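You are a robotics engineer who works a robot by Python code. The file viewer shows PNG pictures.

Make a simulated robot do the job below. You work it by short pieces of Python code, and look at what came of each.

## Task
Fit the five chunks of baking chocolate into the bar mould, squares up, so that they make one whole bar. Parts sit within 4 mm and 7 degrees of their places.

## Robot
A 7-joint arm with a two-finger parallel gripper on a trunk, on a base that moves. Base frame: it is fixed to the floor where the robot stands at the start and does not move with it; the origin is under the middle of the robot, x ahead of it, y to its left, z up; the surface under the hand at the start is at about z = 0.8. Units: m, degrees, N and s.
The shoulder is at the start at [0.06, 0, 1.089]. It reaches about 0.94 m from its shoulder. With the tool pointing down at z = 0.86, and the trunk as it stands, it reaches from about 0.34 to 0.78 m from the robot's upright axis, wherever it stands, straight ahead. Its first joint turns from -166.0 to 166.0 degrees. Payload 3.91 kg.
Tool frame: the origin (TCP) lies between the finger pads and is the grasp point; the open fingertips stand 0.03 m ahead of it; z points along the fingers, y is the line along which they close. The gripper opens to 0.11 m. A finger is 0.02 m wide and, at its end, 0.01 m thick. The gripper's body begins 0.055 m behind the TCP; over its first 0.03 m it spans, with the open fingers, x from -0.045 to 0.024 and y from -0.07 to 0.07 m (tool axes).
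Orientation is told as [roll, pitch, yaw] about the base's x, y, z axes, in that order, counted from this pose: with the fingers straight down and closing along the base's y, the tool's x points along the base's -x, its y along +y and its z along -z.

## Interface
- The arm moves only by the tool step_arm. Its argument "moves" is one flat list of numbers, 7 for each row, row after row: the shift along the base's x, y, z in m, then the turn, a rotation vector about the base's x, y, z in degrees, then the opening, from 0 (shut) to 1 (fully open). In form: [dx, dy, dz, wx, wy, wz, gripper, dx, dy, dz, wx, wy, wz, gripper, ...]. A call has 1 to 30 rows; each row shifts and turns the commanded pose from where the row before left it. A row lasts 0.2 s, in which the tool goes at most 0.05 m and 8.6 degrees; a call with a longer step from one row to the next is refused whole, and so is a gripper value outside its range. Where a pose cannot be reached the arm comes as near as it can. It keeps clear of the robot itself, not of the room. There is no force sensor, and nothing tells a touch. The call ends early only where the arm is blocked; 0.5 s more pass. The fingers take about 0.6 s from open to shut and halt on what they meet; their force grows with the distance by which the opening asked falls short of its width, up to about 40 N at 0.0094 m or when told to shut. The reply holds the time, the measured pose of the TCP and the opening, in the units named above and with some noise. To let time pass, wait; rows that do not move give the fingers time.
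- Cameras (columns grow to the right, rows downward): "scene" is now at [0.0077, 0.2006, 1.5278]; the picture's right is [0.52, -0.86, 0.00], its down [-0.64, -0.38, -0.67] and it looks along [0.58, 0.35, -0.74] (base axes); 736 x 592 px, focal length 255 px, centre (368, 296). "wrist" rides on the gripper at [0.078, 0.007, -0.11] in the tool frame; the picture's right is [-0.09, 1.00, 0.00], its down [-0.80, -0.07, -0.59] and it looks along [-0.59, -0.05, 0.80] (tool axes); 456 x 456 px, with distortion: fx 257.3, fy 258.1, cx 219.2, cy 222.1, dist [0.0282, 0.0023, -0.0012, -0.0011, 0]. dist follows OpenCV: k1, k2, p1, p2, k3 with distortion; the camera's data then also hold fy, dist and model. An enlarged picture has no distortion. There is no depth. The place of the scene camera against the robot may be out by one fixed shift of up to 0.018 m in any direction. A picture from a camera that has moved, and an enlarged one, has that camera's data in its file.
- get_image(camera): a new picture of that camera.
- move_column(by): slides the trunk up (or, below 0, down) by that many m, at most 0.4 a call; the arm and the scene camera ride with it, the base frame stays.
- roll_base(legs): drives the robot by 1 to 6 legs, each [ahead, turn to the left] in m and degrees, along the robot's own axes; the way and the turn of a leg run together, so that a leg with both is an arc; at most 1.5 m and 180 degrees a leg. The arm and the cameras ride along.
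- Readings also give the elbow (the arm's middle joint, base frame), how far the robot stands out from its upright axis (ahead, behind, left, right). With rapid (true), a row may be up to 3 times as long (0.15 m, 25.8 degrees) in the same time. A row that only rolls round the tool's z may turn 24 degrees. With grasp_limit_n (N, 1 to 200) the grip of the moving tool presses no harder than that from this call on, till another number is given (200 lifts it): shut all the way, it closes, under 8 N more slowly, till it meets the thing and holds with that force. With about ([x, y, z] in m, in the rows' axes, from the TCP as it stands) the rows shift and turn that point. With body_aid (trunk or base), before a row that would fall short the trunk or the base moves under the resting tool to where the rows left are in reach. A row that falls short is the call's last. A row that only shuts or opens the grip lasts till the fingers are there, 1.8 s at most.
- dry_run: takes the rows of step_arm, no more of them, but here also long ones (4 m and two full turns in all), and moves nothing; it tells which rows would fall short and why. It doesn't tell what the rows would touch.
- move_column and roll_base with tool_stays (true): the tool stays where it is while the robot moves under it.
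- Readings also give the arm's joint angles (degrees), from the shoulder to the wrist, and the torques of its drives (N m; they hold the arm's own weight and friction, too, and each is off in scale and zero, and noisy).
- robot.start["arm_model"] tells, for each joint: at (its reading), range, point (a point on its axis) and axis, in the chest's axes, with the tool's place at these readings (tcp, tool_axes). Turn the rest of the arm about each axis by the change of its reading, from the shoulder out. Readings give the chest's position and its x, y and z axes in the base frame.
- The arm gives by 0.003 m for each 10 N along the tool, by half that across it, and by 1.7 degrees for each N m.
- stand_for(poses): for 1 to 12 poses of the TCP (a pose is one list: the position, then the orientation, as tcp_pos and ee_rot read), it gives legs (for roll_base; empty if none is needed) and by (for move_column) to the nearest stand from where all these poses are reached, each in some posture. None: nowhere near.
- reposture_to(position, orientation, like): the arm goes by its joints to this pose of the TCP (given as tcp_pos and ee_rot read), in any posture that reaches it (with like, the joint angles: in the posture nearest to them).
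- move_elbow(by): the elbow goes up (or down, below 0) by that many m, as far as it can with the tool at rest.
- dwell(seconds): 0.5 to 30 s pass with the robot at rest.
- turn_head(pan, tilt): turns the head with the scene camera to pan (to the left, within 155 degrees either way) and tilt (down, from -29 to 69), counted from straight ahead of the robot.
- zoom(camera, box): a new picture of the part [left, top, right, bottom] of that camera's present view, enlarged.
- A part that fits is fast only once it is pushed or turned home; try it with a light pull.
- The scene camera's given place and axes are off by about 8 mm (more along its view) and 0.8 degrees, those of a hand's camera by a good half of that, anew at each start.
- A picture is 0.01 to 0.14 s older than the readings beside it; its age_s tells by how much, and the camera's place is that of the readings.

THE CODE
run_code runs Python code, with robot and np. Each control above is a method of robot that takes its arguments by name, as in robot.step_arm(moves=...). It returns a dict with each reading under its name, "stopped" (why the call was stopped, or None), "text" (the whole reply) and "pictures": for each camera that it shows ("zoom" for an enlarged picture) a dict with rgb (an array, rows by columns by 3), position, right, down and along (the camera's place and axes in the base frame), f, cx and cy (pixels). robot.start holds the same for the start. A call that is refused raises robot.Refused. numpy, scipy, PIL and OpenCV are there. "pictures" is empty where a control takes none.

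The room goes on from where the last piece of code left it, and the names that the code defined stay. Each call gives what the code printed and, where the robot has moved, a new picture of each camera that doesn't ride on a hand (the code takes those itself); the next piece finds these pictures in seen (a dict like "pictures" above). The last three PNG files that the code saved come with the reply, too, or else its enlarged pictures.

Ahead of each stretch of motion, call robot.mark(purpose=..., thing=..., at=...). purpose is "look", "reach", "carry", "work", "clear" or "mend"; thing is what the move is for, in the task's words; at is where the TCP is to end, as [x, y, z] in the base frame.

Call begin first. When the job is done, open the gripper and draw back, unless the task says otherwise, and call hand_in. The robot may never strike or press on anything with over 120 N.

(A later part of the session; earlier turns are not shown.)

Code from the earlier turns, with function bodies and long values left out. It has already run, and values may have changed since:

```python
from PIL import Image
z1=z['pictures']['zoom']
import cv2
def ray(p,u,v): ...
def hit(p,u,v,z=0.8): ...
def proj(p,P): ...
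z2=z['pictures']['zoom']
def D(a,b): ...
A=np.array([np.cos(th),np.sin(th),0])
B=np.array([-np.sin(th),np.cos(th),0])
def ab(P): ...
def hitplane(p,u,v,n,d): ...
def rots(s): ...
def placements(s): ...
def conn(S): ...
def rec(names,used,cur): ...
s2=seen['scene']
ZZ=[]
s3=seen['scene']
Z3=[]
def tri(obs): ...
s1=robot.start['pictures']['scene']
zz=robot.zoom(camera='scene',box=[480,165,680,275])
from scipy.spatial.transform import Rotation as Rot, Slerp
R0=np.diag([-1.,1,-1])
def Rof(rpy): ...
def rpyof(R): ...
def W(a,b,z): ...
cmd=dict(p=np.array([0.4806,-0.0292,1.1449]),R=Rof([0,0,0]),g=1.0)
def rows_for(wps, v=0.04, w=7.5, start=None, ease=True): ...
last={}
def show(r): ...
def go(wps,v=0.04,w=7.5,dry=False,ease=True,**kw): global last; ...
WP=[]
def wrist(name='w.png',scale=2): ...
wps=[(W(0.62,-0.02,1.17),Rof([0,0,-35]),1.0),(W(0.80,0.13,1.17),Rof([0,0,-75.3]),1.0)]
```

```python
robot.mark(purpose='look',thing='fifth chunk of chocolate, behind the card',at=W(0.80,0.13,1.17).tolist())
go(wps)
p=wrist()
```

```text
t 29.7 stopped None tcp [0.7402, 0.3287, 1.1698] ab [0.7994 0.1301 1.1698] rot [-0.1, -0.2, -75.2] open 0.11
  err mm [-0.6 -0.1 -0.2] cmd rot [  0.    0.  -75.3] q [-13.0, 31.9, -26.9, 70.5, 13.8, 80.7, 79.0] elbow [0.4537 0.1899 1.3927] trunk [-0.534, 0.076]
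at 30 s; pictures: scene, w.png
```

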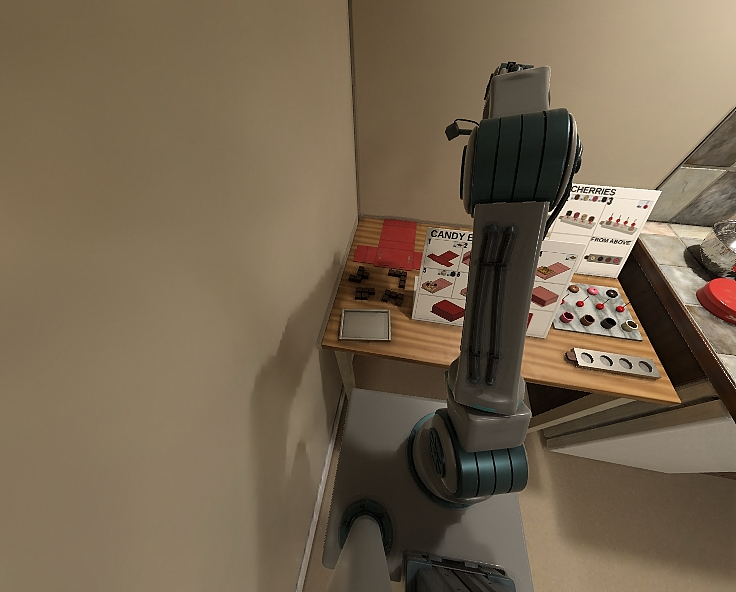

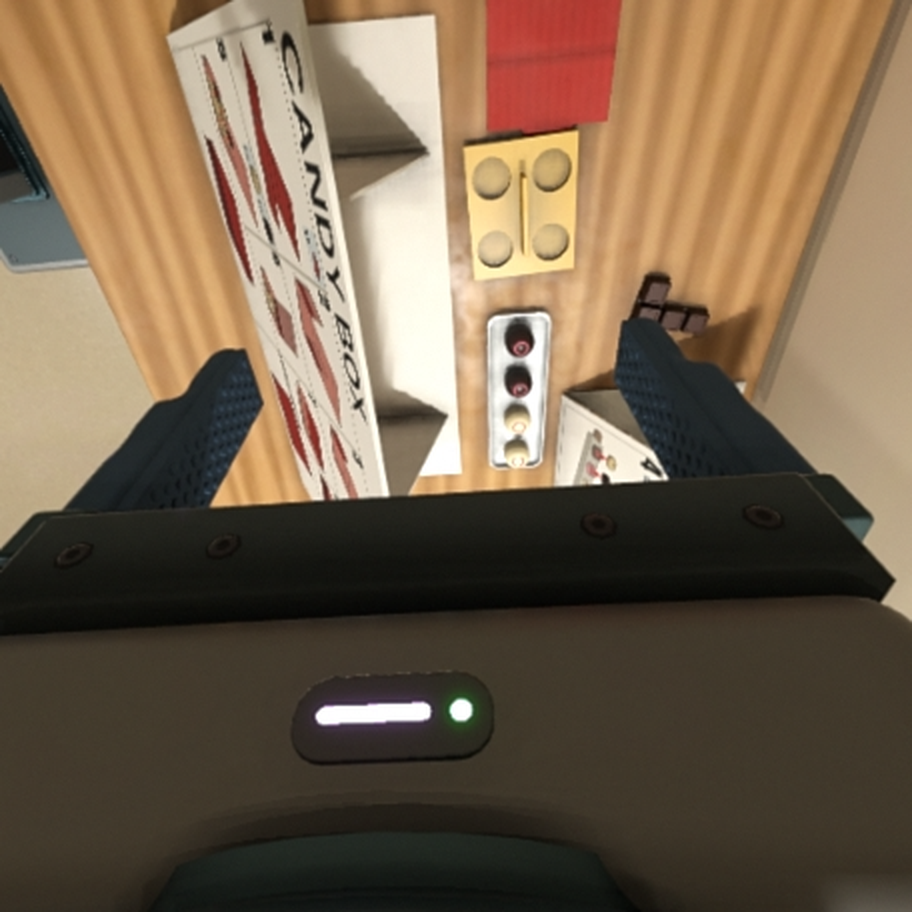

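```python
w1=WP[-1]
zz=robot.zoom(camera='wrist',box=[290,115,390,215]);wz1=zz['pictures']['zoom']
print({k:v for k,v in wz1.items() if k!='rgb'},wz1['rgb'].shape)
Image.fromarray(wz1['rgb']).resize((912,912),Image.LANCZOS).save('a0.png')
for n,uv,zq in [('L0',(657,291),.82),('L1',(650,315),.82),('L2',(673,318),.82),('L3',(696,321),.82),('foot1',(435,16),.8),('foot2',(461,473),.8),('c2',(562,395),.8),('c2foot',(745,381),.8),('back',(892,0),.8),('back2',(745,420),.8),('cardBL',(168,35),.8),('tray',(578,128),.8),('tray',(573,268),.8),('dish',(550,312),.8)]:
    print(n,ab(hit(w1,uv[0]/2,uv[1]/2,zq)))
for zq in (1.03,1.05,1.07):
    print(ab(hit(w1,304/2,0,zq)),ab(hit(w1,389/2,495/2,zq)))
```

```text
{'position': array([0.7259, 0.4059, 1.2798]), 'right': array([ 0.9856,  0.1691, -0.0006]), 'down': array([ 0.1359, -0.7901,  0.5978]), 'along': array([ 0.1006, -0.5892, -0.8017]), 'f': 1185.2, 'cx': -323.5, 'cy': 487.6, 'age_s': 0.025} (456, 456, 3)
L0 [0.9878 0.0218 0.82  ]
L1 [ 0.9852 -0.0008  0.82  ]
L2 [ 1.007  -0.0057  0.82  ]
L3 [ 1.0289 -0.0108  0.82  ]
foot1 [0.8044 0.2282 0.8   ]
foot2 [ 0.7975 -0.1936  0.8   ]
c2 [ 0.9132 -0.0935  0.8   ]
c2foot [ 1.1039 -0.0934  0.8   ]
back [1.1193 0.2042 0.8   ]
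back2 [ 1.1172 -0.1443  0.8   ]
cardBL [0.6123 0.2325 0.8   ]
tray [0.911  0.1521 0.8   ]
tray [0.9153 0.0427 0.8   ]
dish [0.8961 0.0021 0.8   ]
[0.7577 0.2268 1.03  ] [ 0.7532 -0.0155  1.03  ]
[0.7615 0.2253 1.05  ] [0.7573 0.0025 1.05  ]
[0.7653 0.2239 1.07  ] [0.7615 0.0204 1.07  ]
at 30 s; pictures: a0.png
```

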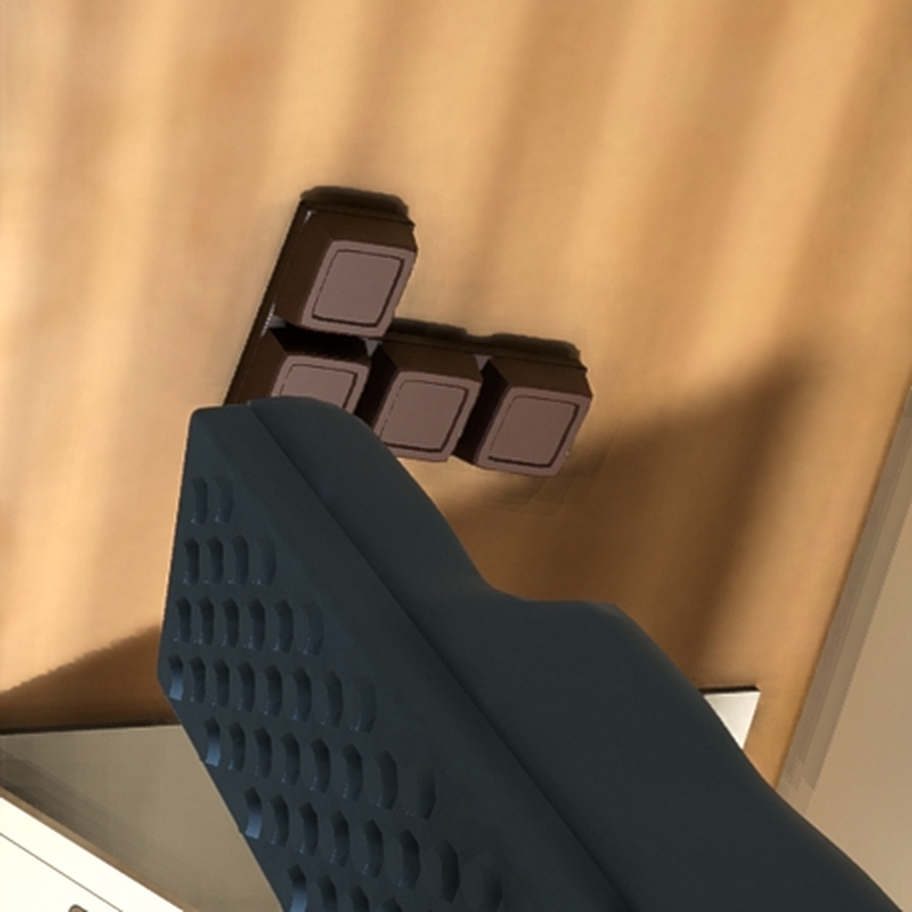

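```python
from PIL import ImageDraw
def draw(p,segs,name,scale=2,pts=None):
    im=Image.fromarray(p['rgb']);im=im.resize((im.width*scale,im.height*scale),Image.LANCZOS);d=ImageDraw.Draw(im)
    for S,c in segs:
        uv=(proj(p,np.array(S))+0.5)*scale-0.5
        d.line([tuple(x) for x in uv],fill=c,width=1)
    im.save(name);return im
def boxsegs(p0,R,x,y,zr,c):
    out=[]
    for zz_ in zr:
        out.append(([p0+R@np.array([a,b,zz_]) for a,b in[(x[0],y[0]),(x[1],y[0]),(x[1],y[1]),(x[0],y[1]),(x[0],y[0])]],c))
    for a in x:
        for b in y: out.append(([p0+R@np.array([a,b,q]) for q in zr],c))
    return out
p0=np.array([0.4808,-0.029,1.1452]);Rr=Rof([0,0,0])
segs=boxsegs(p0,Rr,(-0.045,0.024),(-0.07,0.07),(-0.055,-0.085),'red')+boxsegs(p0,Rr,(-0.01,0.01),(0.055,0.065),(0.03,-0.055),'yellow')+boxsegs(p0,Rr,(-0.01,0.01),(-0.055,-0.065),(0.03,-0.055),'yellow')+boxsegs(p0,Rr,(-0.045,0.045),(-0.05,0.05),(-0.15,-0.25),'cyan')
im=draw(s1,segs,'a0.png',scale=5);im.crop((520*5,170*5,736*5,370*5)).save('a0.png')
# wrist view in tool frame
wt=dict(w1);Rw=Rof(w1['rot'])
for k in('right','down','along'): wt[k]=Rw.T@w1[k]
wt['position']=Rw.T@(w1['position']-w1['tcp']);print(wt['position'],wt['right'],wt['down'],wt['along'])
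for uv in[(893,583),(873,520),(838,474),(808,472),(880,600),(911,625),(0,570),(35,513)]:
    print(uv,hitplane(wt,uv[0]/2,uv[1]/2,np.array([1.,0,0]),0.024),hitplane(wt,uv[0]/2,uv[1]/2,np.array([1.,0,0]),0.012))
for uv in[(623,322),(660,322),(615,385),(246,350),(215,352),(263,403)]:
    print('tip',uv,hitplane(wt,uv[0]/2,uv[1]/2,np.array([0,0,1.]),0.03),hitplane(wt,uv[0]/2,uv[1]/2,np.array([0,1.,0]),0.055*np.sign(uv[0]-450)))
```

```text
[ 0.0779  0.0057 -0.1103] [-0.0883  0.9961 -0.0008] [-0.8007 -0.0715 -0.5949] [-0.5925 -0.0518  0.8039]
(893, 583) [ 0.024   0.0541 -0.0707] [ 0.012   0.0649 -0.0619]
(873, 520) [ 0.024   0.0584 -0.0608] [ 0.012   0.0701 -0.0498]
(838, 474) [ 0.024   0.0596 -0.0516] [ 0.012   0.0716 -0.0385]
(808, 472) [ 0.024   0.056  -0.0507] [ 0.012   0.0672 -0.0375]
(880, 600) [ 0.024   0.0513 -0.0729] [ 0.012   0.0614 -0.0646]
(911, 625) [ 0.024   0.0523 -0.0761] [ 0.012   0.0626 -0.0685]
(0, 570) [ 0.024  -0.0624 -0.06  ] [ 0.012  -0.0775 -0.0488]
(35, 513) [ 0.024  -0.065  -0.0481] [ 0.012  -0.0808 -0.0343]
tip (623, 322) [0.0131 0.0534 0.03  ] [0.0109 0.055  0.0348]
tip (660, 322) [0.0121 0.0639 0.03  ] [0.0222 0.055  0.0085]
tip (615, 385) [-0.0076  0.0535  0.03  ] [-0.0102  0.055   0.0343]
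tip (246, 350) [ 0.0141 -0.0572  0.03  ] [ 0.0163 -0.055   0.0251]
tip (215, 352) [ 0.0142 -0.0665  0.03  ] [ 0.0244 -0.055   0.0077]
tip (263, 403) [-0.0043 -0.0576  0.03  ] [-0.001  -0.055   0.0243]
at 30 s; pictures: a0.png
```

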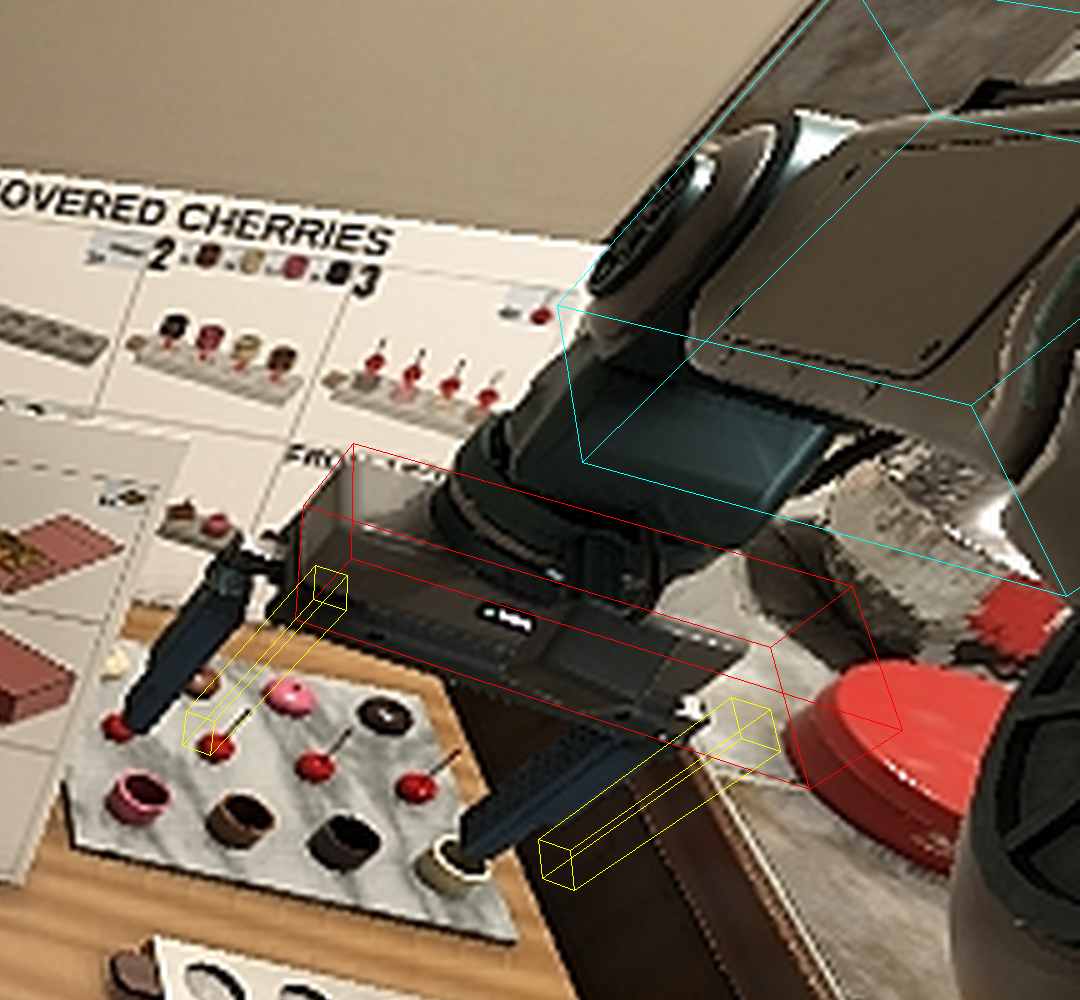

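```python
for uv in[(0,85),(88,262),(155,403)]: print('table edge',ab(hit(w1,uv[0]/2,uv[1]/2,0.8)))
for zq in(0.75,0.3,0.2): print('plate',zq,ab(hit(w1,88/2,267/2,zq)),ab(hit(w1,10/2,270/2,zq)))
zz=robot.zoom(camera='wrist',box=[0,20,130,150]);Image.fromarray(zz['pictures']['zoom']['rgb']).save('a0.png')
zz=robot.zoom(camera='scene',box=[290,320,480,470]);Image.fromarray(zz['pictures']['zoom']['rgb']).save('a1.png')
print(last['robot x, y, heading'],ab([*last['robot x, y, heading'][:2],0]),last['chest position'],ab(last['chest position']))
AM=robot.start['arm_model'];at=np.array(AM['at']);pts=np.array(AM['point']);axs=np.array(AM['axis']);axs/=np.linalg.norm(axs,axis=1)[:,None]
rng=np.array(AM['range'])
def fk(q,cp,cR):
    R=np.eye(3);t=np.zeros(3);Ps=[];Ax=[]
    for i in range(7):
        Ps.append(R@pts[i]+t);Ax.append(R@axs[i])
        Ri=Rot.from_rotvec(axs[i]*np.radians(q[i]-at[i])).as_matrix()
        t=t+R@(pts[i]-Ri@pts[i]);R=R@Ri
    tcp=R@np.array(AM['tcp'])+t;Rt=R@np.array(AM['tool_axes']).T
    return cp+cR@tcp,cR@Rt,np.array([cp+cR@x for x in Ps]),np.array([cR@x for x in Ax])
def chest(r): return np.array(r['chest position']),np.array(r['chest axes']).T
cp,cR=chest(last);print(fk(last['joint angles'],cp,cR)[0],last['tcp_pos'])
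from scipy.optimize import least_squares
def ik(p,R,q0,cp,cR):
    def f(q):
        t,Rt,_,_=fk(q,cp,cR);return np.r_[(t-p)*1000,Rot.from_matrix(Rt@R.T).as_rotvec()*200,(q-q0)*0.003]
    s=least_squares(f,np.clip(q0,rng[:,0]+.1,rng[:,1]-.1),bounds=(rng[:,0],rng[:,1]));return s.x,np.linalg.norm(s.fun[:6])
def Rh(h,tilt=0,roll=0):
    # h: heading in the table frame; tilt>0: wrist leans toward the camera side
    return Rof([0,0,h+14.7])@Rot.from_euler('y',-tilt,degrees=True).as_matrix()@Rot.from_euler('x',roll,degrees=True).as_matrix()
print(Rh(-14.7,20)[:,2])
cardpts=np.array([W(0.612+0.149*s,b,0.8+0.26*s) for s in np.linspace(0,1,27) for b in np.linspace(-0.19,0.236,44)])
def clear(q,cp,cR):
    t,Rt,Ps,Ax=fk(q,cp,cR);Wc=Ps[5]
    fa=np.array([Wc-Ax[4]*s for s in np.linspace(0,0.34,35)]);hand=np.array([t-Rt[:,2]*s for s in np.linspace(0.1,0.205,10)])
    d=lambda X:np.linalg.norm(X[:,None]-cardpts[None],axis=2).min()
    return round(d(fa),3),round(d(hand),3)
for da in(0,0.03,0.045):
  for tilt in(10,15,20,25):
    R=Rh(-13,tilt);tip=W(1.016,-0.008,0.808);p=tip-R[:,2]*0.03
    c2=cp+A*da+[0,0,0.074]
    q,e=ik(p,R,np.array([0,60,-10,40,10,60,0.]),c2,cR);print(da,tilt,q.round(0),round(e,2),clear(q,c2,cR))
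```

```text
table edge [0.4766 0.2124 0.8   ]
table edge [0.475  0.0839 0.8   ]
table edge [ 0.4717 -0.0661  0.8   ]
plate 0.75 [0.4382 0.0662 0.75  ] [0.3603 0.0686 0.75  ]
plate 0.3 [ 0.1265 -0.0546  0.3   ] [-0.0176 -0.0501  0.3   ]
plate 0.2 [ 0.0572 -0.0814  0.2   ] [-0.1015 -0.0765  0.2   ]
[0.1247, 0.1846, 16.6] [0.1675 0.1469 0.    ] [0.1221, 0.1818, 1.0899] [0.1642 0.1449 1.0899]
[0.7381 0.3278 1.1697] [0.7402, 0.3287, 1.1698]
[ 0.342   0.     -0.9397]
0 10 [ 11.  95. -21.  12.  22.  58.  -0.] 30.59 (np.float64(0.027), np.float64(0.174))
0 15 [ 11.  95. -21.  12.  22.  56.  -0.] 17.05 (np.float64(0.024), np.float64(0.174))
0 20 [ 11.  95. -20.  12.  21.  53.  -0.] 3.74 (np.float64(0.02), np.float64(0.175))
0 25 [ 10.  86. -10.  33.  12.  37.  -2.] 0.0 (np.float64(0.042), np.float64(0.163))
0.03 10 [ 11.  94. -19.  12.  20.  63.  -1.] 9.44 (np.float64(0.036), np.float64(0.203))
0.03 15 [ 11.  88. -10.  26.  11.  51.  -1.] 0.0 (np.float64(0.058), np.float64(0.197))
0.03 20 [10. 81. -9. 41. 12. 38. -3.] 0.0 (np.float64(0.07), np.float64(0.179))
0.03 25 [10. 78. -8. 50. 12. 27. -5.] 0.0 (np.float64(0.069), np.float64(0.163))
0.045 10 [ 12.  91. -10.  19.  11.  61.  -1.] 0.0 (np.float64(0.054), np.float64(0.216))
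0.045 15 [10. 82. -9. 39. 12. 45. -3.] 0.0 (np.float64(0.08), np.float64(0.197))
0.045 20 [10. 78. -8. 49. 12. 34. -4.] 0.0 (np.float64(0.083), np.float64(0.179))
0.045 25 [10. 75. -7. 57. 12. 24. -6.] 0.0 (np.float64(0.078), np.float64(0.163))
at 30 s; pictures: a0.png, a1.png
```

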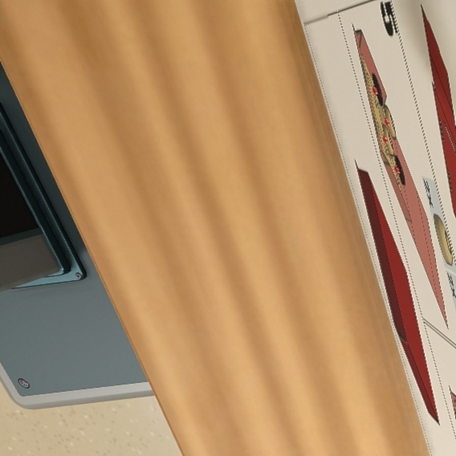

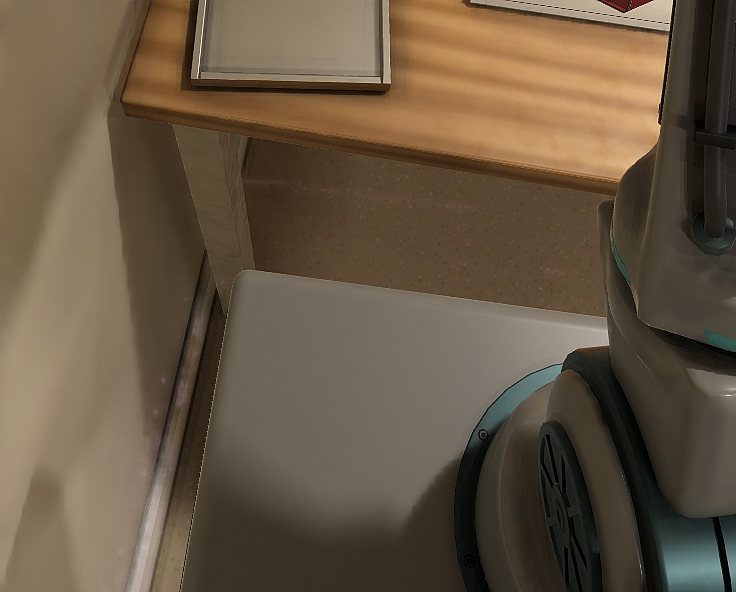

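```python
zq_=zz['pictures']['zoom']
for zq in(0.70,0.75,0.8,0.85):
    print(zq,'plate',ab(hit(zq_,240,270,zq)),ab(hit(zq_,607,317,zq)),ab(hit(zq_,182,590,zq)))
print('table',ab(hit(zq_,122,101,0.8)),ab(hit(zq_,620,183,0.8)))
for zq in(0.70,0.75,0.8,0.85):
    print(zq,hit(s1,398,430,zq),hit(s1,516,499,zq),hit(s2,254,542,zq),hit(s2,513,578,zq),hit(s2,424,467,zq))
for da in(0.045,0.05,0.06):
  for tilt in(12,15,18):
    R=Rh(-13,tilt);tip=W(1.016,-0.008,0.808);p=tip-R[:,2]*0.03
    c2=cp+A*da+[0,0,0.074]
    q,e=ik(p,R,np.array([0,60,-10,40,10,60,0.]),c2,cR);print(da,tilt,q.round(0),round(e,2),clear(q,c2,cR))
```

```text
0.7 plate [0.3979 0.3975 0.7   ] [0.4112 0.105  0.7   ] [0.1818 0.3927 0.7   ]
0.75 plate [0.3842 0.392  0.75  ] [0.3966 0.1174 0.75  ] [0.1813 0.3875 0.75  ]
0.8 plate [0.3705 0.3866 0.8   ] [0.3821 0.1298 0.8   ] [0.1807 0.3824 0.8   ]
0.85 plate [0.3567 0.3811 0.85  ] [0.3675 0.1422 0.85  ] [0.1802 0.3772 0.85  ]
table [0.4825 0.505  0.8   ] [0.4809 0.1192 0.8   ]
0.7 [0.237  0.2346 0.7   ] [ 0.2474 -0.0944  0.7   ] [0.2408 0.2605 0.7   ] [-0.1461 -0.193   0.7   ] [ 0.1207 -0.1824  0.7   ]
0.75 [0.2231 0.2325 0.75  ] [ 0.2329 -0.0766  0.75  ] [0.2272 0.2503 0.75  ] [-0.1367 -0.1763  0.75  ] [ 0.1142 -0.1663  0.75  ]
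0.8 [0.2093 0.2305 0.8   ] [ 0.2185 -0.0587  0.8   ] [0.2135 0.2401 0.8   ] [-0.1274 -0.1595  0.8   ] [ 0.1077 -0.1502  0.8   ]
0.85 [0.1954 0.2284 0.85  ] [ 0.204  -0.0409  0.85  ] [0.1999 0.2299 0.85  ] [-0.118  -0.1428  0.85  ] [ 0.1012 -0.1341  0.85  ]
0.045 12 [ 11.  86. -10.  30.  11.  53.  -2.] 0.0 (np.float64(0.071), np.float64(0.209))
0.045 15 [10. 82. -9. 39. 12. 45. -3.] 0.0 (np.float64(0.08), np.float64(0.197))
0.045 18 [10. 79. -9. 45. 12. 38. -4.] 0.0 (np.float64(0.083), np.float64(0.186))
0.05 12 [ 11.  84. -10.  34.  11.  50.  -2.] 0.0 (np.float64(0.079), np.float64(0.209))
0.05 15 [10. 81. -9. 42. 12. 43. -3.] 0.0 (np.float64(0.086), np.float64(0.197))
0.05 18 [10. 78. -9. 48. 12. 36. -4.] 0.0 (np.float64(0.087), np.float64(0.186))
0.06 12 [10. 81. -9. 41. 12. 47. -3.] 0.0 (np.float64(0.092), np.float64(0.209))
0.06 15 [10. 78. -9. 47. 12. 40. -4.] 0.0 (np.float64(0.095), np.float64(0.197))
0.06 18 [10. 76. -8. 53. 12. 34. -5.] 0.0 (np.float64(0.095), np.float64(0.186))
at 30 s; pictures: none, as the robot has not moved
```

```python
Rj=Rh(-13,15);tipJ=W(1.016,-0.008,0.808);pJ=tipJ-Rj[:,2]*0.03
robot.mark(purpose='reach',thing='L-shaped chunk of chocolate',at=pJ.tolist())
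r=robot.roll_base(legs=[[0.055,0]]);print(r['text'])
r=robot.move_column(by=0.074,tool_stays=True);print(r['text']);last=r
cmd.update(p=np.array(r['tcp_pos']),R=Rof(r['ee_rot']))
wps=[(W(0.93,0.05,1.11),Rh(-45,8),0.7),(pJ+[0,0,0.14]-A*0.015,Rj,0.5)]
go(wps+[(pJ,Rj,0.45)],dry=True)
```

```text
t: 30.9
tcp_pos: [0.7938, 0.3419, 1.1685]
ee_rot: [-0.1, -0.2, -75.3]
opening: 0.11
joint angles: [-12.9, 32.0, -26.9, 70.3, 13.8, 80.9, 78.9]
joint torques: [0.35, -18.26, -3.02, -7.55, 0.0, 0.09, -0.11]
elbow: [0.4421, 0.3128, 1.3938]
trunk travel left (down, up): [-0.534, 0.076]
robot x, y, heading: [0.1741, 0.1977, 16.2]
stands out: [0.703, 0.258, 0.258, 0.258]
chest position: [0.1776, 0.1981, 1.0888]
chest axes: [[0.9598, 0.2807, -0.0005], [-0.2807, 0.9598, -0.0001], [0.0005, 0.0002, 1.0]]
head pan, tilt: [8.0, 54.0]
t: 32.7
tcp_pos: [0.7923, 0.3439, 1.1686]
ee_rot: [-0.1, -0.2, -75.3]
opening: 0.11
joint angles: [-13.5, 34.2, -26.3, 79.2, 15.1, 70.1, 77.6]
joint torques: [0.56, -19.35, -3.6, -7.64, -0.1, 0.07, -0.1]
elbow: [0.4488, 0.3219, 1.4605]
trunk travel left (down, up): [-0.608, 0.002]
robot x, y, heading: [0.1741, 0.1977, 16.2]
stands out: [0.703, 0.258, 0.258, 0.258]
chest position: [0.1758, 0.1984, 1.1636]
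chest axes: [[0.9597, 0.2811, -0.0001], [-0.2811, 0.9597, 0.0], [0.0001, 0.0001, 1.0]]
head pan, tilt: [8.0, 54.0]
15 every row is in reach
at 33 s; pictures: scene
```

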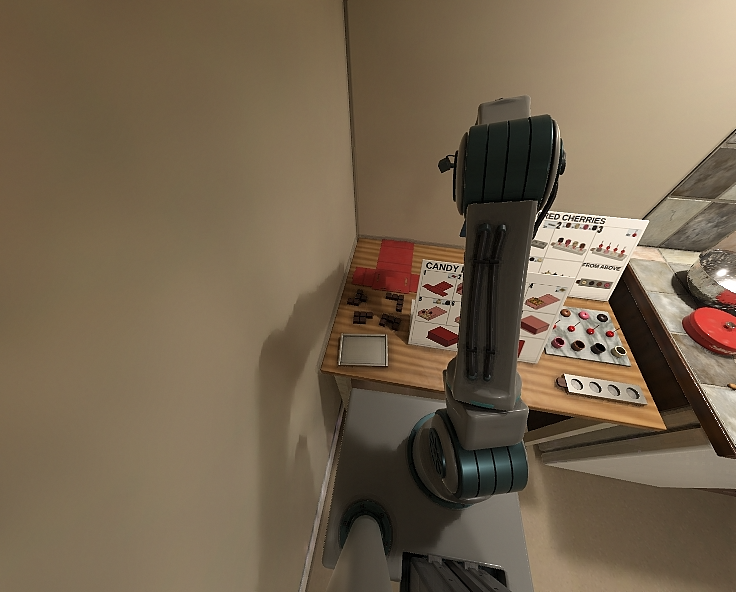

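```python
w2=wrist('a0.png')
wz2=robot.zoom(camera='wrist',box=[260,115,360,215])['pictures']['zoom']
sz4=robot.zoom(camera='scene',box=[320,275,440,375])['pictures']['zoom']
wps=[(W(0.93,0.07,1.10),Rh(-45,8),0.7),(pJ+[0,0,0.12]-A*0.018+B*0.012,Rj,0.5)]
go(wps)
w3=wrist('w.png')
print(clear(last['joint angles'],*chest(last)))
def wzoom(P,half=45,name='z.png',scale=2,p=None):
    p=p or WP[-1];u,v=proj(p,P)[0]
    u=float(np.clip(u,half,456-half));v=float(np.clip(v,half,456-half))
    q=robot.zoom(camera='wrist',box=[round(u-half),round(v-half),round(u-half)+2*half,round(v-half)+2*half])['pictures']['zoom']
    q['tcp']=p['tcp'];q['rot']=p['rot']
    if name: Image.fromarray(q['rgb']).resize((456*scale,456*scale),Image.LANCZOS).save(name)
    return q
wz3=wzoom(W(1.005,0.003,0.815),half=55)
```

```text
t 35.9 stopped None tcp [0.9561, 0.2546, 0.96] ab [0.9894 0.0036 0.96  ] rot [0.0, -14.8, 1.7] open 0.055
  err mm [-0.5 -2.3  3. ] cmd rot [  0.  -15.    1.7] q [10.7, 62.1, -4.9, 59.4, 5.5, 43.8, -1.3] elbow [0.6285 0.0899 1.3088] trunk [-0.608, 0.002]
(np.float64(0.178), np.float64(0.197))
at 36 s; pictures: scene, a0.png, w.png, z.png
```

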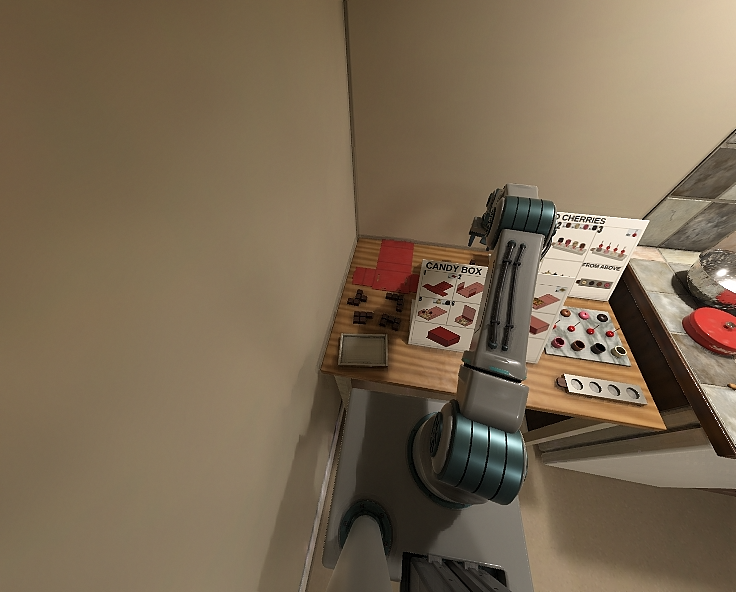

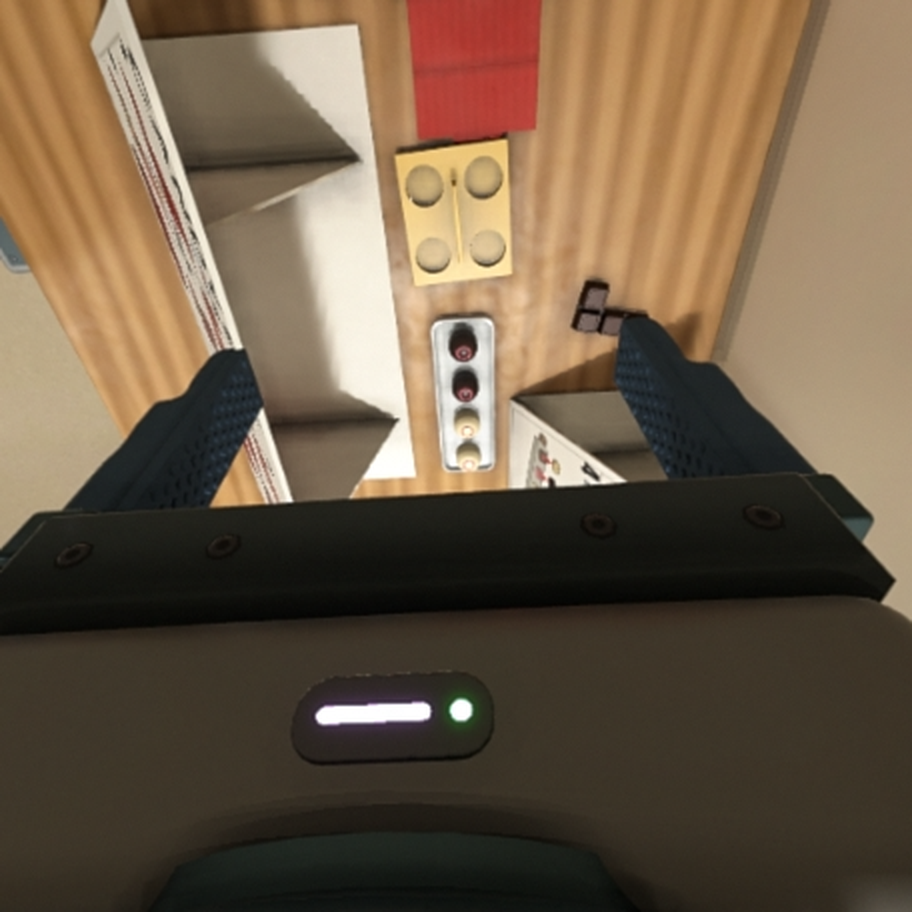

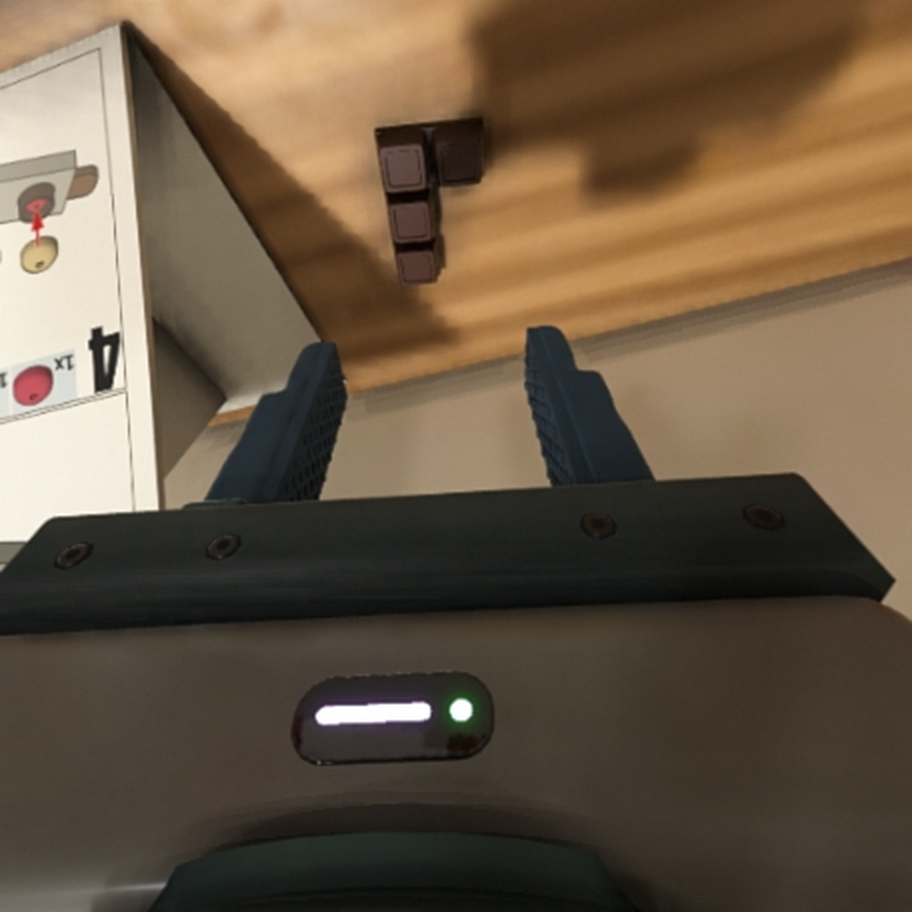

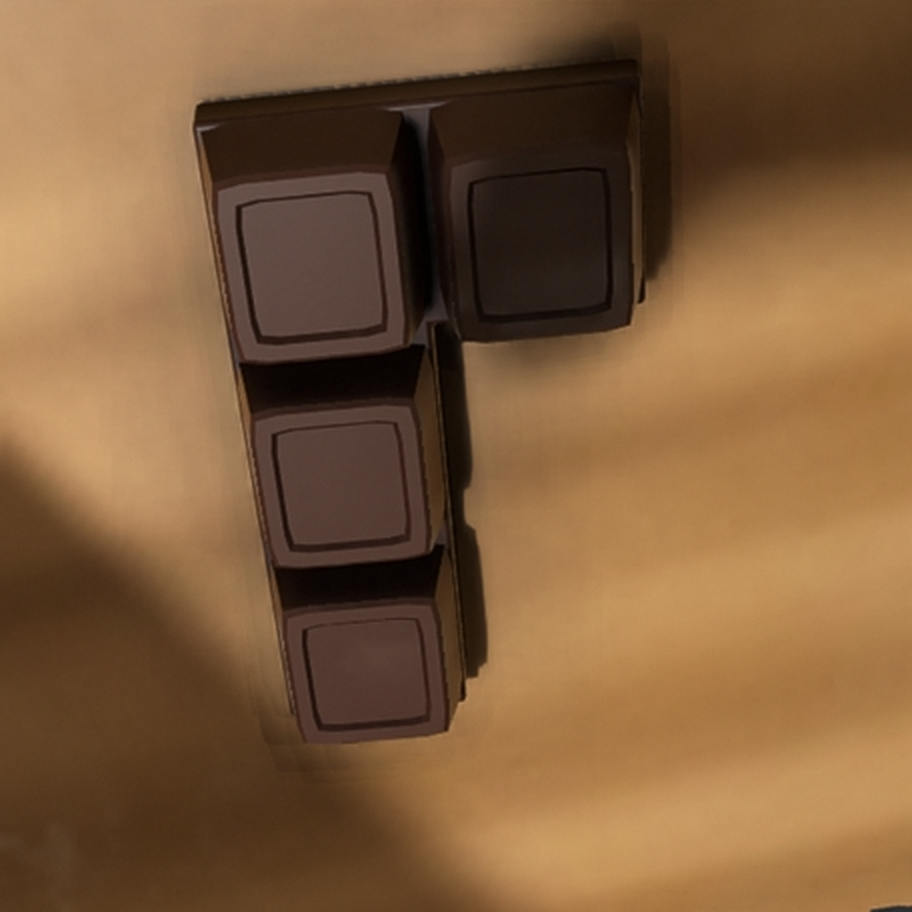

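```python
h2=lambda uv:((uv[0]+0.5)/2-0.5,(uv[1]+0.5)/2-0.5)
g3=dict(L1=[(235,206),(374,191),(386,331),(253,342)],L0=[(469,177),(607,167),(612,314),(473,323)],L2=[(271,430),(397,420),(411,542),(287,552)],L3=[(302,624),(418,617),(430,721),(315,730)])
g1=dict(L0=[(333,252),(403,253),(378,325),(307,318)],L2=[(403,383),(467,386),(441,453),(376,447)],L3=[(516,395),(579,399),(550,467),(488,462)])
for k in g1:
    X,e=tri([(wz3,*h2(np.mean(g3[k],0))),(wz1,*h2(np.mean(g1[k],0)))]);print(k,ab(X),e)
X,e=tri([(wz3,*h2((638,60))),(wz1,*h2((303,199)))]);print('base',ab(X),e)
X,e=tri([(w3,*h2((122,22))),(w1,*h2((562,395))),(w2,*h2((511,398)))]);print('card2 corner',ab(X),e)
for zt in(0.815,0.82):
    C={k:np.mean([hit(wz3,*h2(uv),zt) for uv in v],0) for k,v in g3.items()}
    print(zt,{k:ab(v) for k,v in C.items()},D(C['L0'],C['L1']),D(C['L1'],C['L2']),D(C['L2'],C['L3']))
    q=[hit(wz3,*h2(uv),zt) for uv in g3['L1']];print([D(q[i],q[i-1]) for i in range(4)])
    q=[hit(wz3,*h2(uv),zt) for uv in [(217,190),(387,173),(404,345),(240,362)]];print([D(q[i],q[i-1]) for i in range(4)])
for zb in(0.795,0.8,0.805): print(zb,ab(hit(wz3,*h2((197,104)),zb)),ab(hit(wz3,*h2((638,60)),zb)),ab(hit(wz3,*h2((464,700)),zb)))
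for i in range(3):
    r=robot.get_image(camera='wrist');print(r['pictures']['wrist']['position'],r['pictures']['wrist']['along'],[k for k in r])
```

```text
L0 [0.9895 0.0173 0.8127] [[1.6, 8.8], [-4.3, -0.6]]
L2 [ 1.0076 -0.0117  0.8131] [[0.9, 9.0], [-4.6, -1.4]]
L3 [ 1.0333 -0.0183  0.8092] [[-0.4, 8.2], [-4.4, -2.2]]
base [0.981  0.0312 0.7994] [[2.4, 10.4], [-5.1, -0.2]]
card2 corner [ 0.9083 -0.0774  0.8228] [[1.4, 3.5], [0.4, -0.5], [-1.3, 0.3]]
0.815 {'L1': array([ 0.9815, -0.0056,  0.815 ]), 'L0': array([0.9869, 0.0176, 0.815 ]), 'L2': array([ 1.0047, -0.0109,  0.815 ]), 'L3': array([ 1.0278, -0.0163,  0.815 ])} 0.023760814556522965 0.02378552784420525 0.02372360728365542
[np.float64(0.013697433756004192), np.float64(0.014221578608287641), np.float64(0.013993480054304296), np.float64(0.014238732095920732)]
[np.float64(0.0173458808334948), np.float64(0.017274183541373847), np.float64(0.017202445105031158), np.float64(0.017713370954106175)]
0.82 {'L1': array([ 0.9796, -0.0047,  0.82  ]), 'L0': array([0.9848, 0.0179, 0.82  ]), 'L2': array([ 1.0022, -0.0099,  0.82  ]), 'L3': array([ 1.0248, -0.0152,  0.82  ])} 0.023246956110231407 0.023271134940999992 0.02321055349291916
[np.float64(0.013401208977543998), np.float64(0.01391401851727797), np.float64(0.01369085289050027), np.float64(0.013930801038483013)]
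[np.float64(0.01697075365283963), np.float64(0.01690060690769363), np.float64(0.016830419908123097), np.float64(0.01733029632274576)]
0.795 [ 0.9697 -0.0146  0.795 ] [0.9805 0.0312 0.795 ] [ 1.0476 -0.0097  0.795 ]
0.8 [ 0.9682 -0.0136  0.8   ] [0.9787 0.0312 0.8   ] [ 1.0445 -0.0088  0.8   ]
0.805 [ 0.9666 -0.0127  0.805 ] [0.9769 0.0313 0.805 ] [ 1.0413 -0.0079  0.805 ]
[0.8517 0.2592 1.0462] [ 0.7792 -0.0297 -0.6262] ['stopped', 'text', 'taken', 'pictures']
[0.8517 0.2592 1.0462] [ 0.7792 -0.0297 -0.6262] ['stopped', 'text', 'taken', 'pictures']
[0.8517 0.2592 1.0462] [ 0.7792 -0.0297 -0.6262] ['stopped', 'text', 'taken', 'pictures']
at 36 s; pictures: none, as the robot has not moved
```

```python
from scipy import ndimage as ndi
for p in WP:
    Rw=Rof(p['rot']);print(Rw.T@(p['position']-p['tcp']),Rw.T@p['along'],Rw.T@p['right'])
def patch(p,C,ex,ey,half=0.014,res=0.0001):
    n=int(round(half/res));g=np.arange(-n,n+1)*res
    X,Y=np.meshgrid(g,g);P=C+X.reshape(-1,1)*ex+Y.reshape(-1,1)*ey
    uv=proj(p,P).astype(np.float32);m=uv.reshape(2*n+1,2*n+1,2)
    return cv2.remap(p['rgb'],m[...,0]+PXO,m[...,1]+PXO,cv2.INTER_CUBIC,borderMode=cv2.BORDER_REPLICATE)
PXO=0.0
def ringT(s=0.00675,res=0.0001,half=0.0082):
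    n=int(round(half/res));g=np.arange(-n,n+1)*res;X,Y=np.meshgrid(g,g)
    d=np.maximum(np.abs(X)+0.00035*(Y/s)**2,np.abs(Y)+0.00035*(X/s)**2)-s-0.0002
    T=np.exp(-(d/0.00028)**2/2)-0.5*np.exp(-(d/0.0006)**2/2)*0.93
    return T.astype(np.float32)
RT=ringT()
def findcell(p,C,ex,ey,search=0.005,ret=False):
    im=patch(p,C,ex,ey,half=0.0082+search);g=np.log(im.astype(np.float32).sum(2)+20)
    g=cv2.GaussianBlur(g,(0,0),1.0)
    bh=np.minimum(cv2.morphologyEx(g,cv2.MORPH_BLACKHAT,cv2.getStructuringElement(cv2.MORPH_ELLIPSE,(15,15))),0.3)
    m=cv2.matchTemplate(bh,RT,cv2.TM_CCOEFF_NORMED);_,mx,_,(j,i)=cv2.minMaxLoc(m)
    n=(m.shape[0]-1)/2;dj=di=0
    if 0<j<m.shape[1]-1 and 0<i<m.shape[0]-1:
        dj=0.5*(m[i,j-1]-m[i,j+1])/(m[i,j-1]-2*m[i,j]+m[i,j+1]);di=0.5*(m[i-1,j]-m[i+1,j])/(m[i-1,j]-2*m[i,j]+m[i+1,j])
    Cn=C+((j+dj-n)*ex+(i+di-n)*ey)*1e-4
    return proj(p,Cn)[0],mx,Cn
def axes(h):
    t=np.radians(h+14.7);return np.array([np.sin(t),-np.cos(t),0]),np.array([np.cos(t),np.sin(t),0])
ex,ey=axes(-13)
Jc=[(-1,0),(0,0),(0,1),(0,2)]
for nm,p,o in[('wz3',wz3,W(0.9815,-0.0056,0.815)),('wz1',wz1,W(0.9872,-0.003,0.815)),('wz2',wz2,W(0.9872,-0.003,0.815))]:
    for c in Jc:
        uv,mx,Cn=findcell(p,o+0.02375*(c[0]*ex+c[1]*ey),ex,ey);print(nm,c,uv,round(mx,2),ab(Cn))
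fL=robot.zoom(camera='wrist',box=[120,150,196,226])['pictures']['zoom'];fR=robot.zoom(camera='wrist',box=[240,145,316,221])['pictures']['zoom']
def bright(im,g=0.6): return (255*(im/255.)**g).astype(np.uint8)
Image.fromarray(bright(fL['rgb'])).resize((912,912),Image.LANCZOS).save('a0.png');Image.fromarray(bright(fR['rgb'])).resize((912,912),Image.LANCZOS).save('a1.png')
print({k:fL[k] for k in('f','cx','cy')},{k:fR[k] for k in('f','cx','cy')})
```

```text
[ 0.0779  0.0057 -0.1103] [-0.5925 -0.0518  0.8039] [-0.0883  0.9961 -0.0008]
[ 0.077   0.0067 -0.1107] [-0.593  -0.05    0.8037] [-0.0881  0.996  -0.003 ]
[ 0.0787  0.0077 -0.11  ] [-0.5922 -0.0528  0.8042] [-0.0884  0.9961  0.0002]
wz3 (-1, 0) [270.0387 122.4036] 0.72 [0.9868 0.0177 0.815 ]
wz3 (0, 0) [156.0897 133.4846] 0.69 [ 0.9814 -0.0054  0.815 ]
wz3 (0, 1) [170.7312 242.7706] 0.68 [ 1.0046 -0.0108  0.815 ]
wz3 (0, 2) [183.3013 336.6478] 0.65 [ 1.0278 -0.0161  0.815 ]
wz1 (-1, 0) [178.0981 143.5041] 0.55 [0.9907 0.0177 0.815 ]
wz1 (0, 0) [155.8547 199.2115] 0.45 [ 0.9855 -0.0056  0.815 ]
wz1 (0, 1) [211.1842 207.4239] 0.51 [ 1.0089 -0.0112  0.815 ]
wz1 (0, 2) [266.0913 215.1581] 0.52 [ 1.0324 -0.0167  0.815 ]
wz2 (-1, 0) [174.7482 156.6607] 0.57 [0.9914 0.0177 0.815 ]
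wz2 (0, 0) [156.42   211.9515] 0.56 [ 0.986  -0.0057  0.815 ]
wz2 (0, 1) [211.7696 219.5555] 0.51 [ 1.0094 -0.0112  0.815 ]
wz2 (0, 2) [271.7613 209.304 ] 0.14 [ 1.0338 -0.0088  0.815 ]
{'f': 1553.2, 'cx': 595.5, 'cy': 432.1} {'f': 1548.2, 'cx': -124.9, 'cy': 461.6}
at 36 s; pictures: a0.png, a1.png
```

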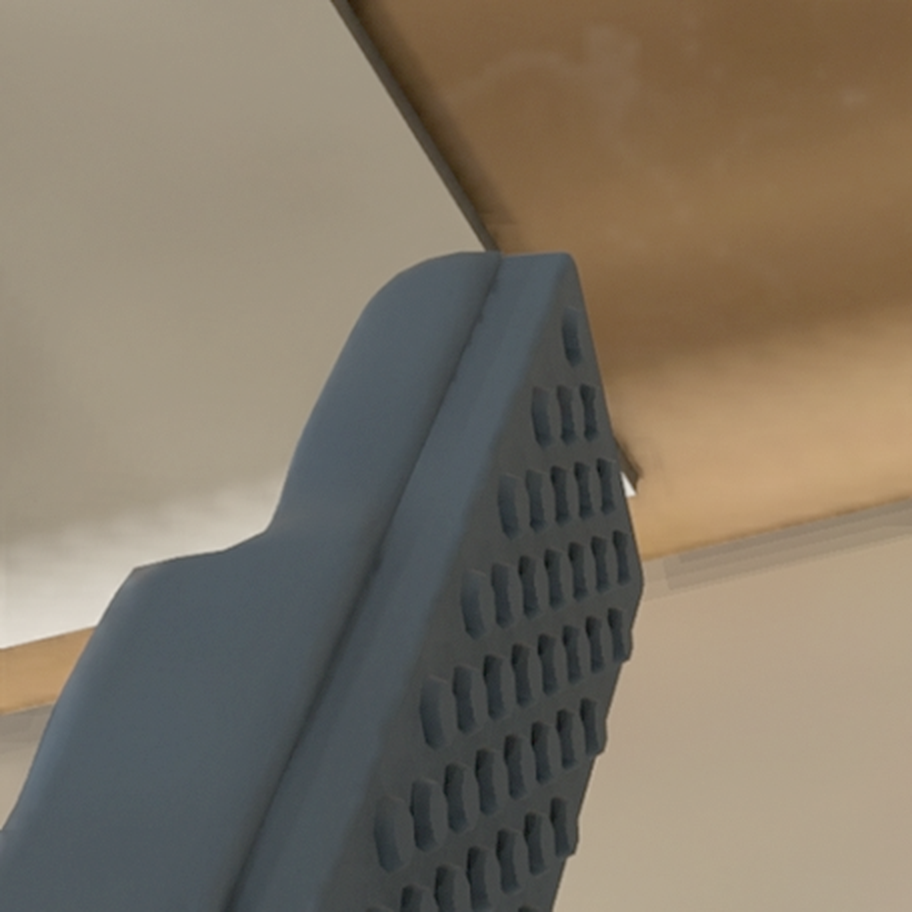

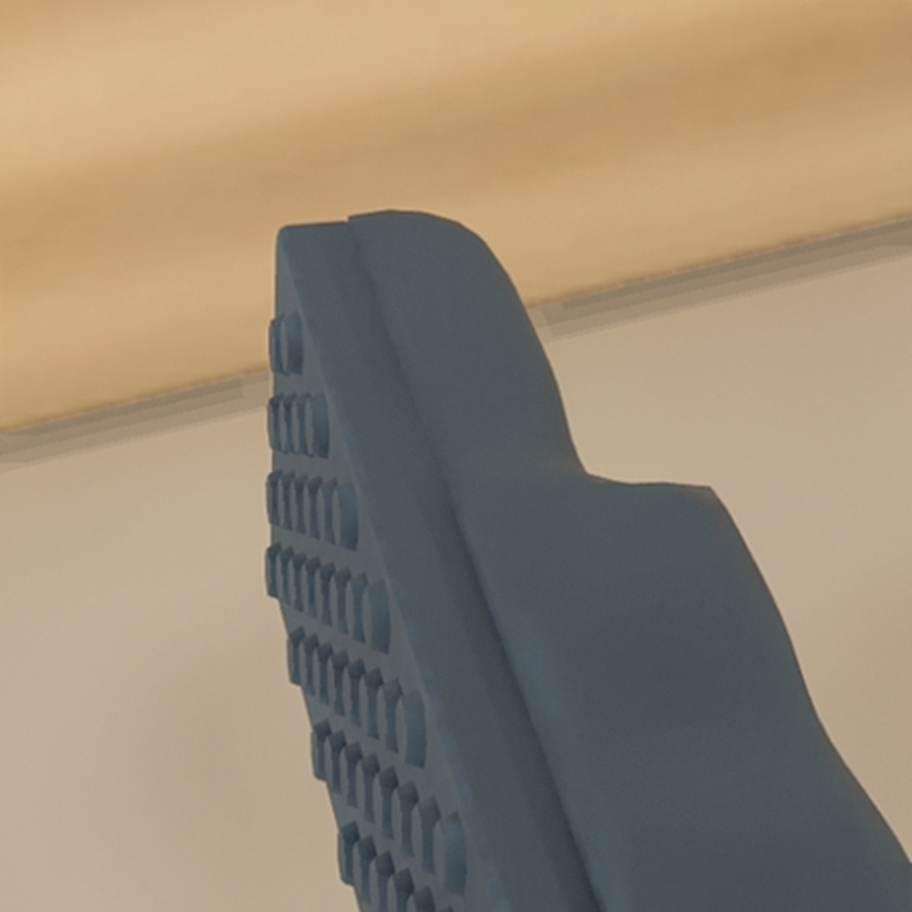

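```python
def camR(p):
    M=np.stack([p['right'],p['down'],p['along']],1);u,_,vt=np.linalg.svd(M);return u@vt
def nominal():
    t=np.mean([Rof(p['rot']).T@(p['position']-p['tcp']) for p in WP],0)
    R=Rot.from_matrix([Rof(p['rot']).T@camR(p) for p in WP]).mean().as_matrix();return t,R
Mt,MR=nominal();print(Mt,MR.T)
def toolpose(p):
    R=camR(p)@MR.T;return p['position']-R@Mt,R
CAL=np.zeros(6)
def corr(p,cal=None,tool=False,dp=None):
    cal=CAL if cal is None else cal
    q=dict(p);t,R=(np.zeros(3),np.eye(3)) if tool else toolpose(p)
    if dp is not None: t=t+dp[:3];R=Rot.from_rotvec(dp[3:]).as_matrix()@R
    Rc=R@Rot.from_rotvec(cal[3:]).as_matrix()@MR
    q['position']=t+R@(Mt+cal[:3]);q['right'],q['down'],q['along']=Rc.T;return q
OBS=[] # (picture, piece, cell, uv)
for p,o in[(wz3,W(0.9815,-0.0056,0.815)),(wz1,W(0.9855,-0.0056,0.815)),(wz2,W(0.9858,-0.0056,0.815))]:
    for c in Jc:
        uv,mx,Cn=findcell(p,o+0.02375*(c[0]*ex+c[1]*ey),ex,ey,search=0.002)
        if mx>0.5: OBS.append((p,'J',c,uv))
FING=[(fL,1,-1,0.055,h2((571,253))),(fL,-1,-1,0.055,h2((644,583))),(fR,1,1,0.055,h2((279,226))),(wz1,1,1,0.11,h2((190,411))),(wz1,-1,1,0.11,h2((159,668)))]
POSE={'J':np.array([0.9815,-0.0056,-13.])}
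PITCH=0.02375;ZT=0.815
def cellpos(pose,c,pitch=None,z=None):
    ex,ey=axes(pose[2]);return W(pose[0],pose[1],ZT if z is None else z)+(pitch or PITCH)*(c[0]*ex+c[1]*ey)
def BA(verbose=True):
    global CAL,PITCH,ZT
    names=list(POSE);keys=[];
    for o in OBS:
        k=tuple(o[0]['position'])
        if k not in keys: keys.append(k)
    def f(x):
        cal=x[:6];pitch,zt,hw,po,tz=x[6:11];ps=x[11:11+3*len(names)].reshape(-1,3);dp=x[11+3*len(names):].reshape(-1,6)
        res=[];cache={}
        for p,n,c,uv in OBS:
            if id(p) not in cache: cache[id(p)]=corr(p,cal,dp=dp[keys.index(tuple(p['position']))])
            res+=list((proj(cache[id(p)],cellpos(ps[names.index(n)],c,pitch,zt))[0]-uv)/0.6)
        for p,sx,sy,op,uv in FING:
            res+=list((proj(corr(p,cal,tool=True),np.array([sx*hw,sy*(op/2+po),tz]))[0]-uv)/2.0)
        res+=list(cal[:3]/0.004)+list(cal[3:]/np.radians(0.4))+[(hw-0.0098)/0.0005,(po-0.0004)/0.0005,(tz-0.03)/0.0005]
        res+=list((dp[:,:3]/0.0003).ravel())+list((dp[:,3:]/np.radians(0.04)).ravel())
        return np.array(res)
    x0=np.r_[CAL,PITCH,ZT,0.0098,0.0004,0.03,np.concatenate([POSE[n] for n in names]),np.zeros(6*len(keys))]
    s=least_squares(f,x0,x_scale='jac',loss='soft_l1',f_scale=2);x=s.x
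    sd=np.sqrt(np.diag(np.linalg.inv(s.jac.T@s.jac)))
    CAL=x[:6];PITCH,ZT=x[6:8]
    for i,n in enumerate(names):POSE[n]=x[11+3*i:14+3*i]
    if verbose:
        print('cal mm',(CAL[:3]*1e3).round(2),'sd',(sd[:3]*1e3).round(2),'deg',np.degrees(CAL[3:]).round(2),'sd',np.degrees(sd[3:6]).round(2))
        print('pitch,zt,hw,po,tz',(x[6:11]*1e3).round(2),(sd[6:11]*1e3).round(2));print(POSE)
        n=2*len(OBS);print('rms cells',np.sqrt(np.mean(s.fun[:n]**2))*0.6,'fingers',(s.fun[n:n+2*len(FING)]*2).round(1))
        d=x[11+3*len(names):].reshape(-1,6);print('dp',np.abs(d[:,:3]).max()*1e3,np.degrees(np.abs(d[:,3:]).max()))
BA()
q=corr(wz3)
for zb in(0.795,0.8):
    print(zb,[((hit(q,*h2(uv),zb)-cellpos(POSE['J'],(0,0)))@np.array(axes(POSE['J'][2])).T*1e3).round(1) for uv in[(197,104),(638,60),(464,700),(643,300)]])
q=corr(w3);print([ab(hit(q,*h2(uv),0.8)) for uv in[(122,22),(345,385)]], ab(hit(q,*h2((910,262)),0.8)))
```

```text
[ 0.0779  0.0067 -0.1103] [[-0.0883  0.9961 -0.0012]
 [-0.8007 -0.0717 -0.5948]
 [-0.5926 -0.0515  0.8039]]
cal mm [-4.88  2.36 -2.37] sd [0.89 0.49 1.21] deg [ 0.43  0.47 -0.13] sd [0.14 0.18 0.16]
pitch,zt,hw,po,tz [ 23.93 815.62   9.47   0.9   30.09] [0.23 2.93 0.14 0.31 0.5 ]
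{'J': array([  0.9846,  -0.0059, -12.9092])}
rms cells 0.0843401264392374 fingers [ 0.6  0.7  0.1 -1.  -1.3  0.2  1.5 -1.5  0.1  1.8]
dp 0.22655154821332843 0.029623480779660854
0.795 [array([11.8, -9.5]), array([-35.7,  -9.3]), array([-10.7,  65.7]), array([-35.8,  15.6])]
0.8 [array([ 11.2, -11.2]), array([-35.4, -11.1]), array([-10.9,  62.5]), array([-35.5,  13.4])]
[array([ 0.9108, -0.0903,  0.8   ]), array([ 1.1063, -0.0949,  0.8   ])] [1.1221 0.2304 0.8   ]
at 36 s; pictures: none, as the robot has not moved
```

```python
def sync(p=None):
    t,R=toolpose(p or WP[-1]);print('sync mm',((t-cmd['p'])*1e3).round(1),'deg',Rot.from_matrix(R@cmd['R'].T).as_rotvec(degrees=True).round(2));cmd.update(p=t,R=R)
sync()
cp,cR=chest(last)
for tilt in(8,10,12,15):
    R=Rh(POSE['J'][2],tilt);tip=cellpos(POSE['J'],(0,1.1),z=ZT-0.006);p=tip-R[:,2]*0.03
    q,e=ik(p,R,np.array(last['joint angles']),cp,cR);print(tilt,ab(p),q.round(0),round(e,2),clear(q,cp,cR))
    print('  body right corners',[ab(p+R@np.array([x,-0.065,zq])) for x in(-0.045,0.024) for zq in(-0.055,)])
```

```text
sync mm [-1.3 -1.5  2.4] deg [-0.08  0.23 -0.03]
8 [ 1.0062 -0.0108  0.8393] [13. 85. -5. 30.  5. 57. -1.] 0.0 (np.float64(0.078), np.float64(0.218))
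  body right corners [array([ 1.0277, -0.0824,  0.9001]), array([ 0.9611, -0.0671,  0.8905])]
10 [ 1.0052 -0.0106  0.8392] [13. 83. -5. 36.  6. 51. -1.] 0.0 (np.float64(0.086), np.float64(0.21))
  body right corners [array([ 1.0246, -0.0817,  0.9011]), array([ 0.9583, -0.0665,  0.8892])]
12 [ 1.0042 -0.0103  0.839 ] [12. 80. -5. 41.  6. 46. -2.] 0.0 (np.float64(0.091), np.float64(0.203))
  body right corners [array([ 1.0214, -0.081 ,  0.9021]), array([ 0.9557, -0.0659,  0.8878])]
15 [ 1.0027 -0.01    0.8386] [12. 78. -4. 48.  6. 40. -2.] 0.0 (np.float64(0.093), np.float64(0.191))
  body right corners [array([ 1.0167, -0.0799,  0.9034]), array([ 0.9517, -0.065 ,  0.8855])]
at 36 s; pictures: none, as the robot has not moved
```

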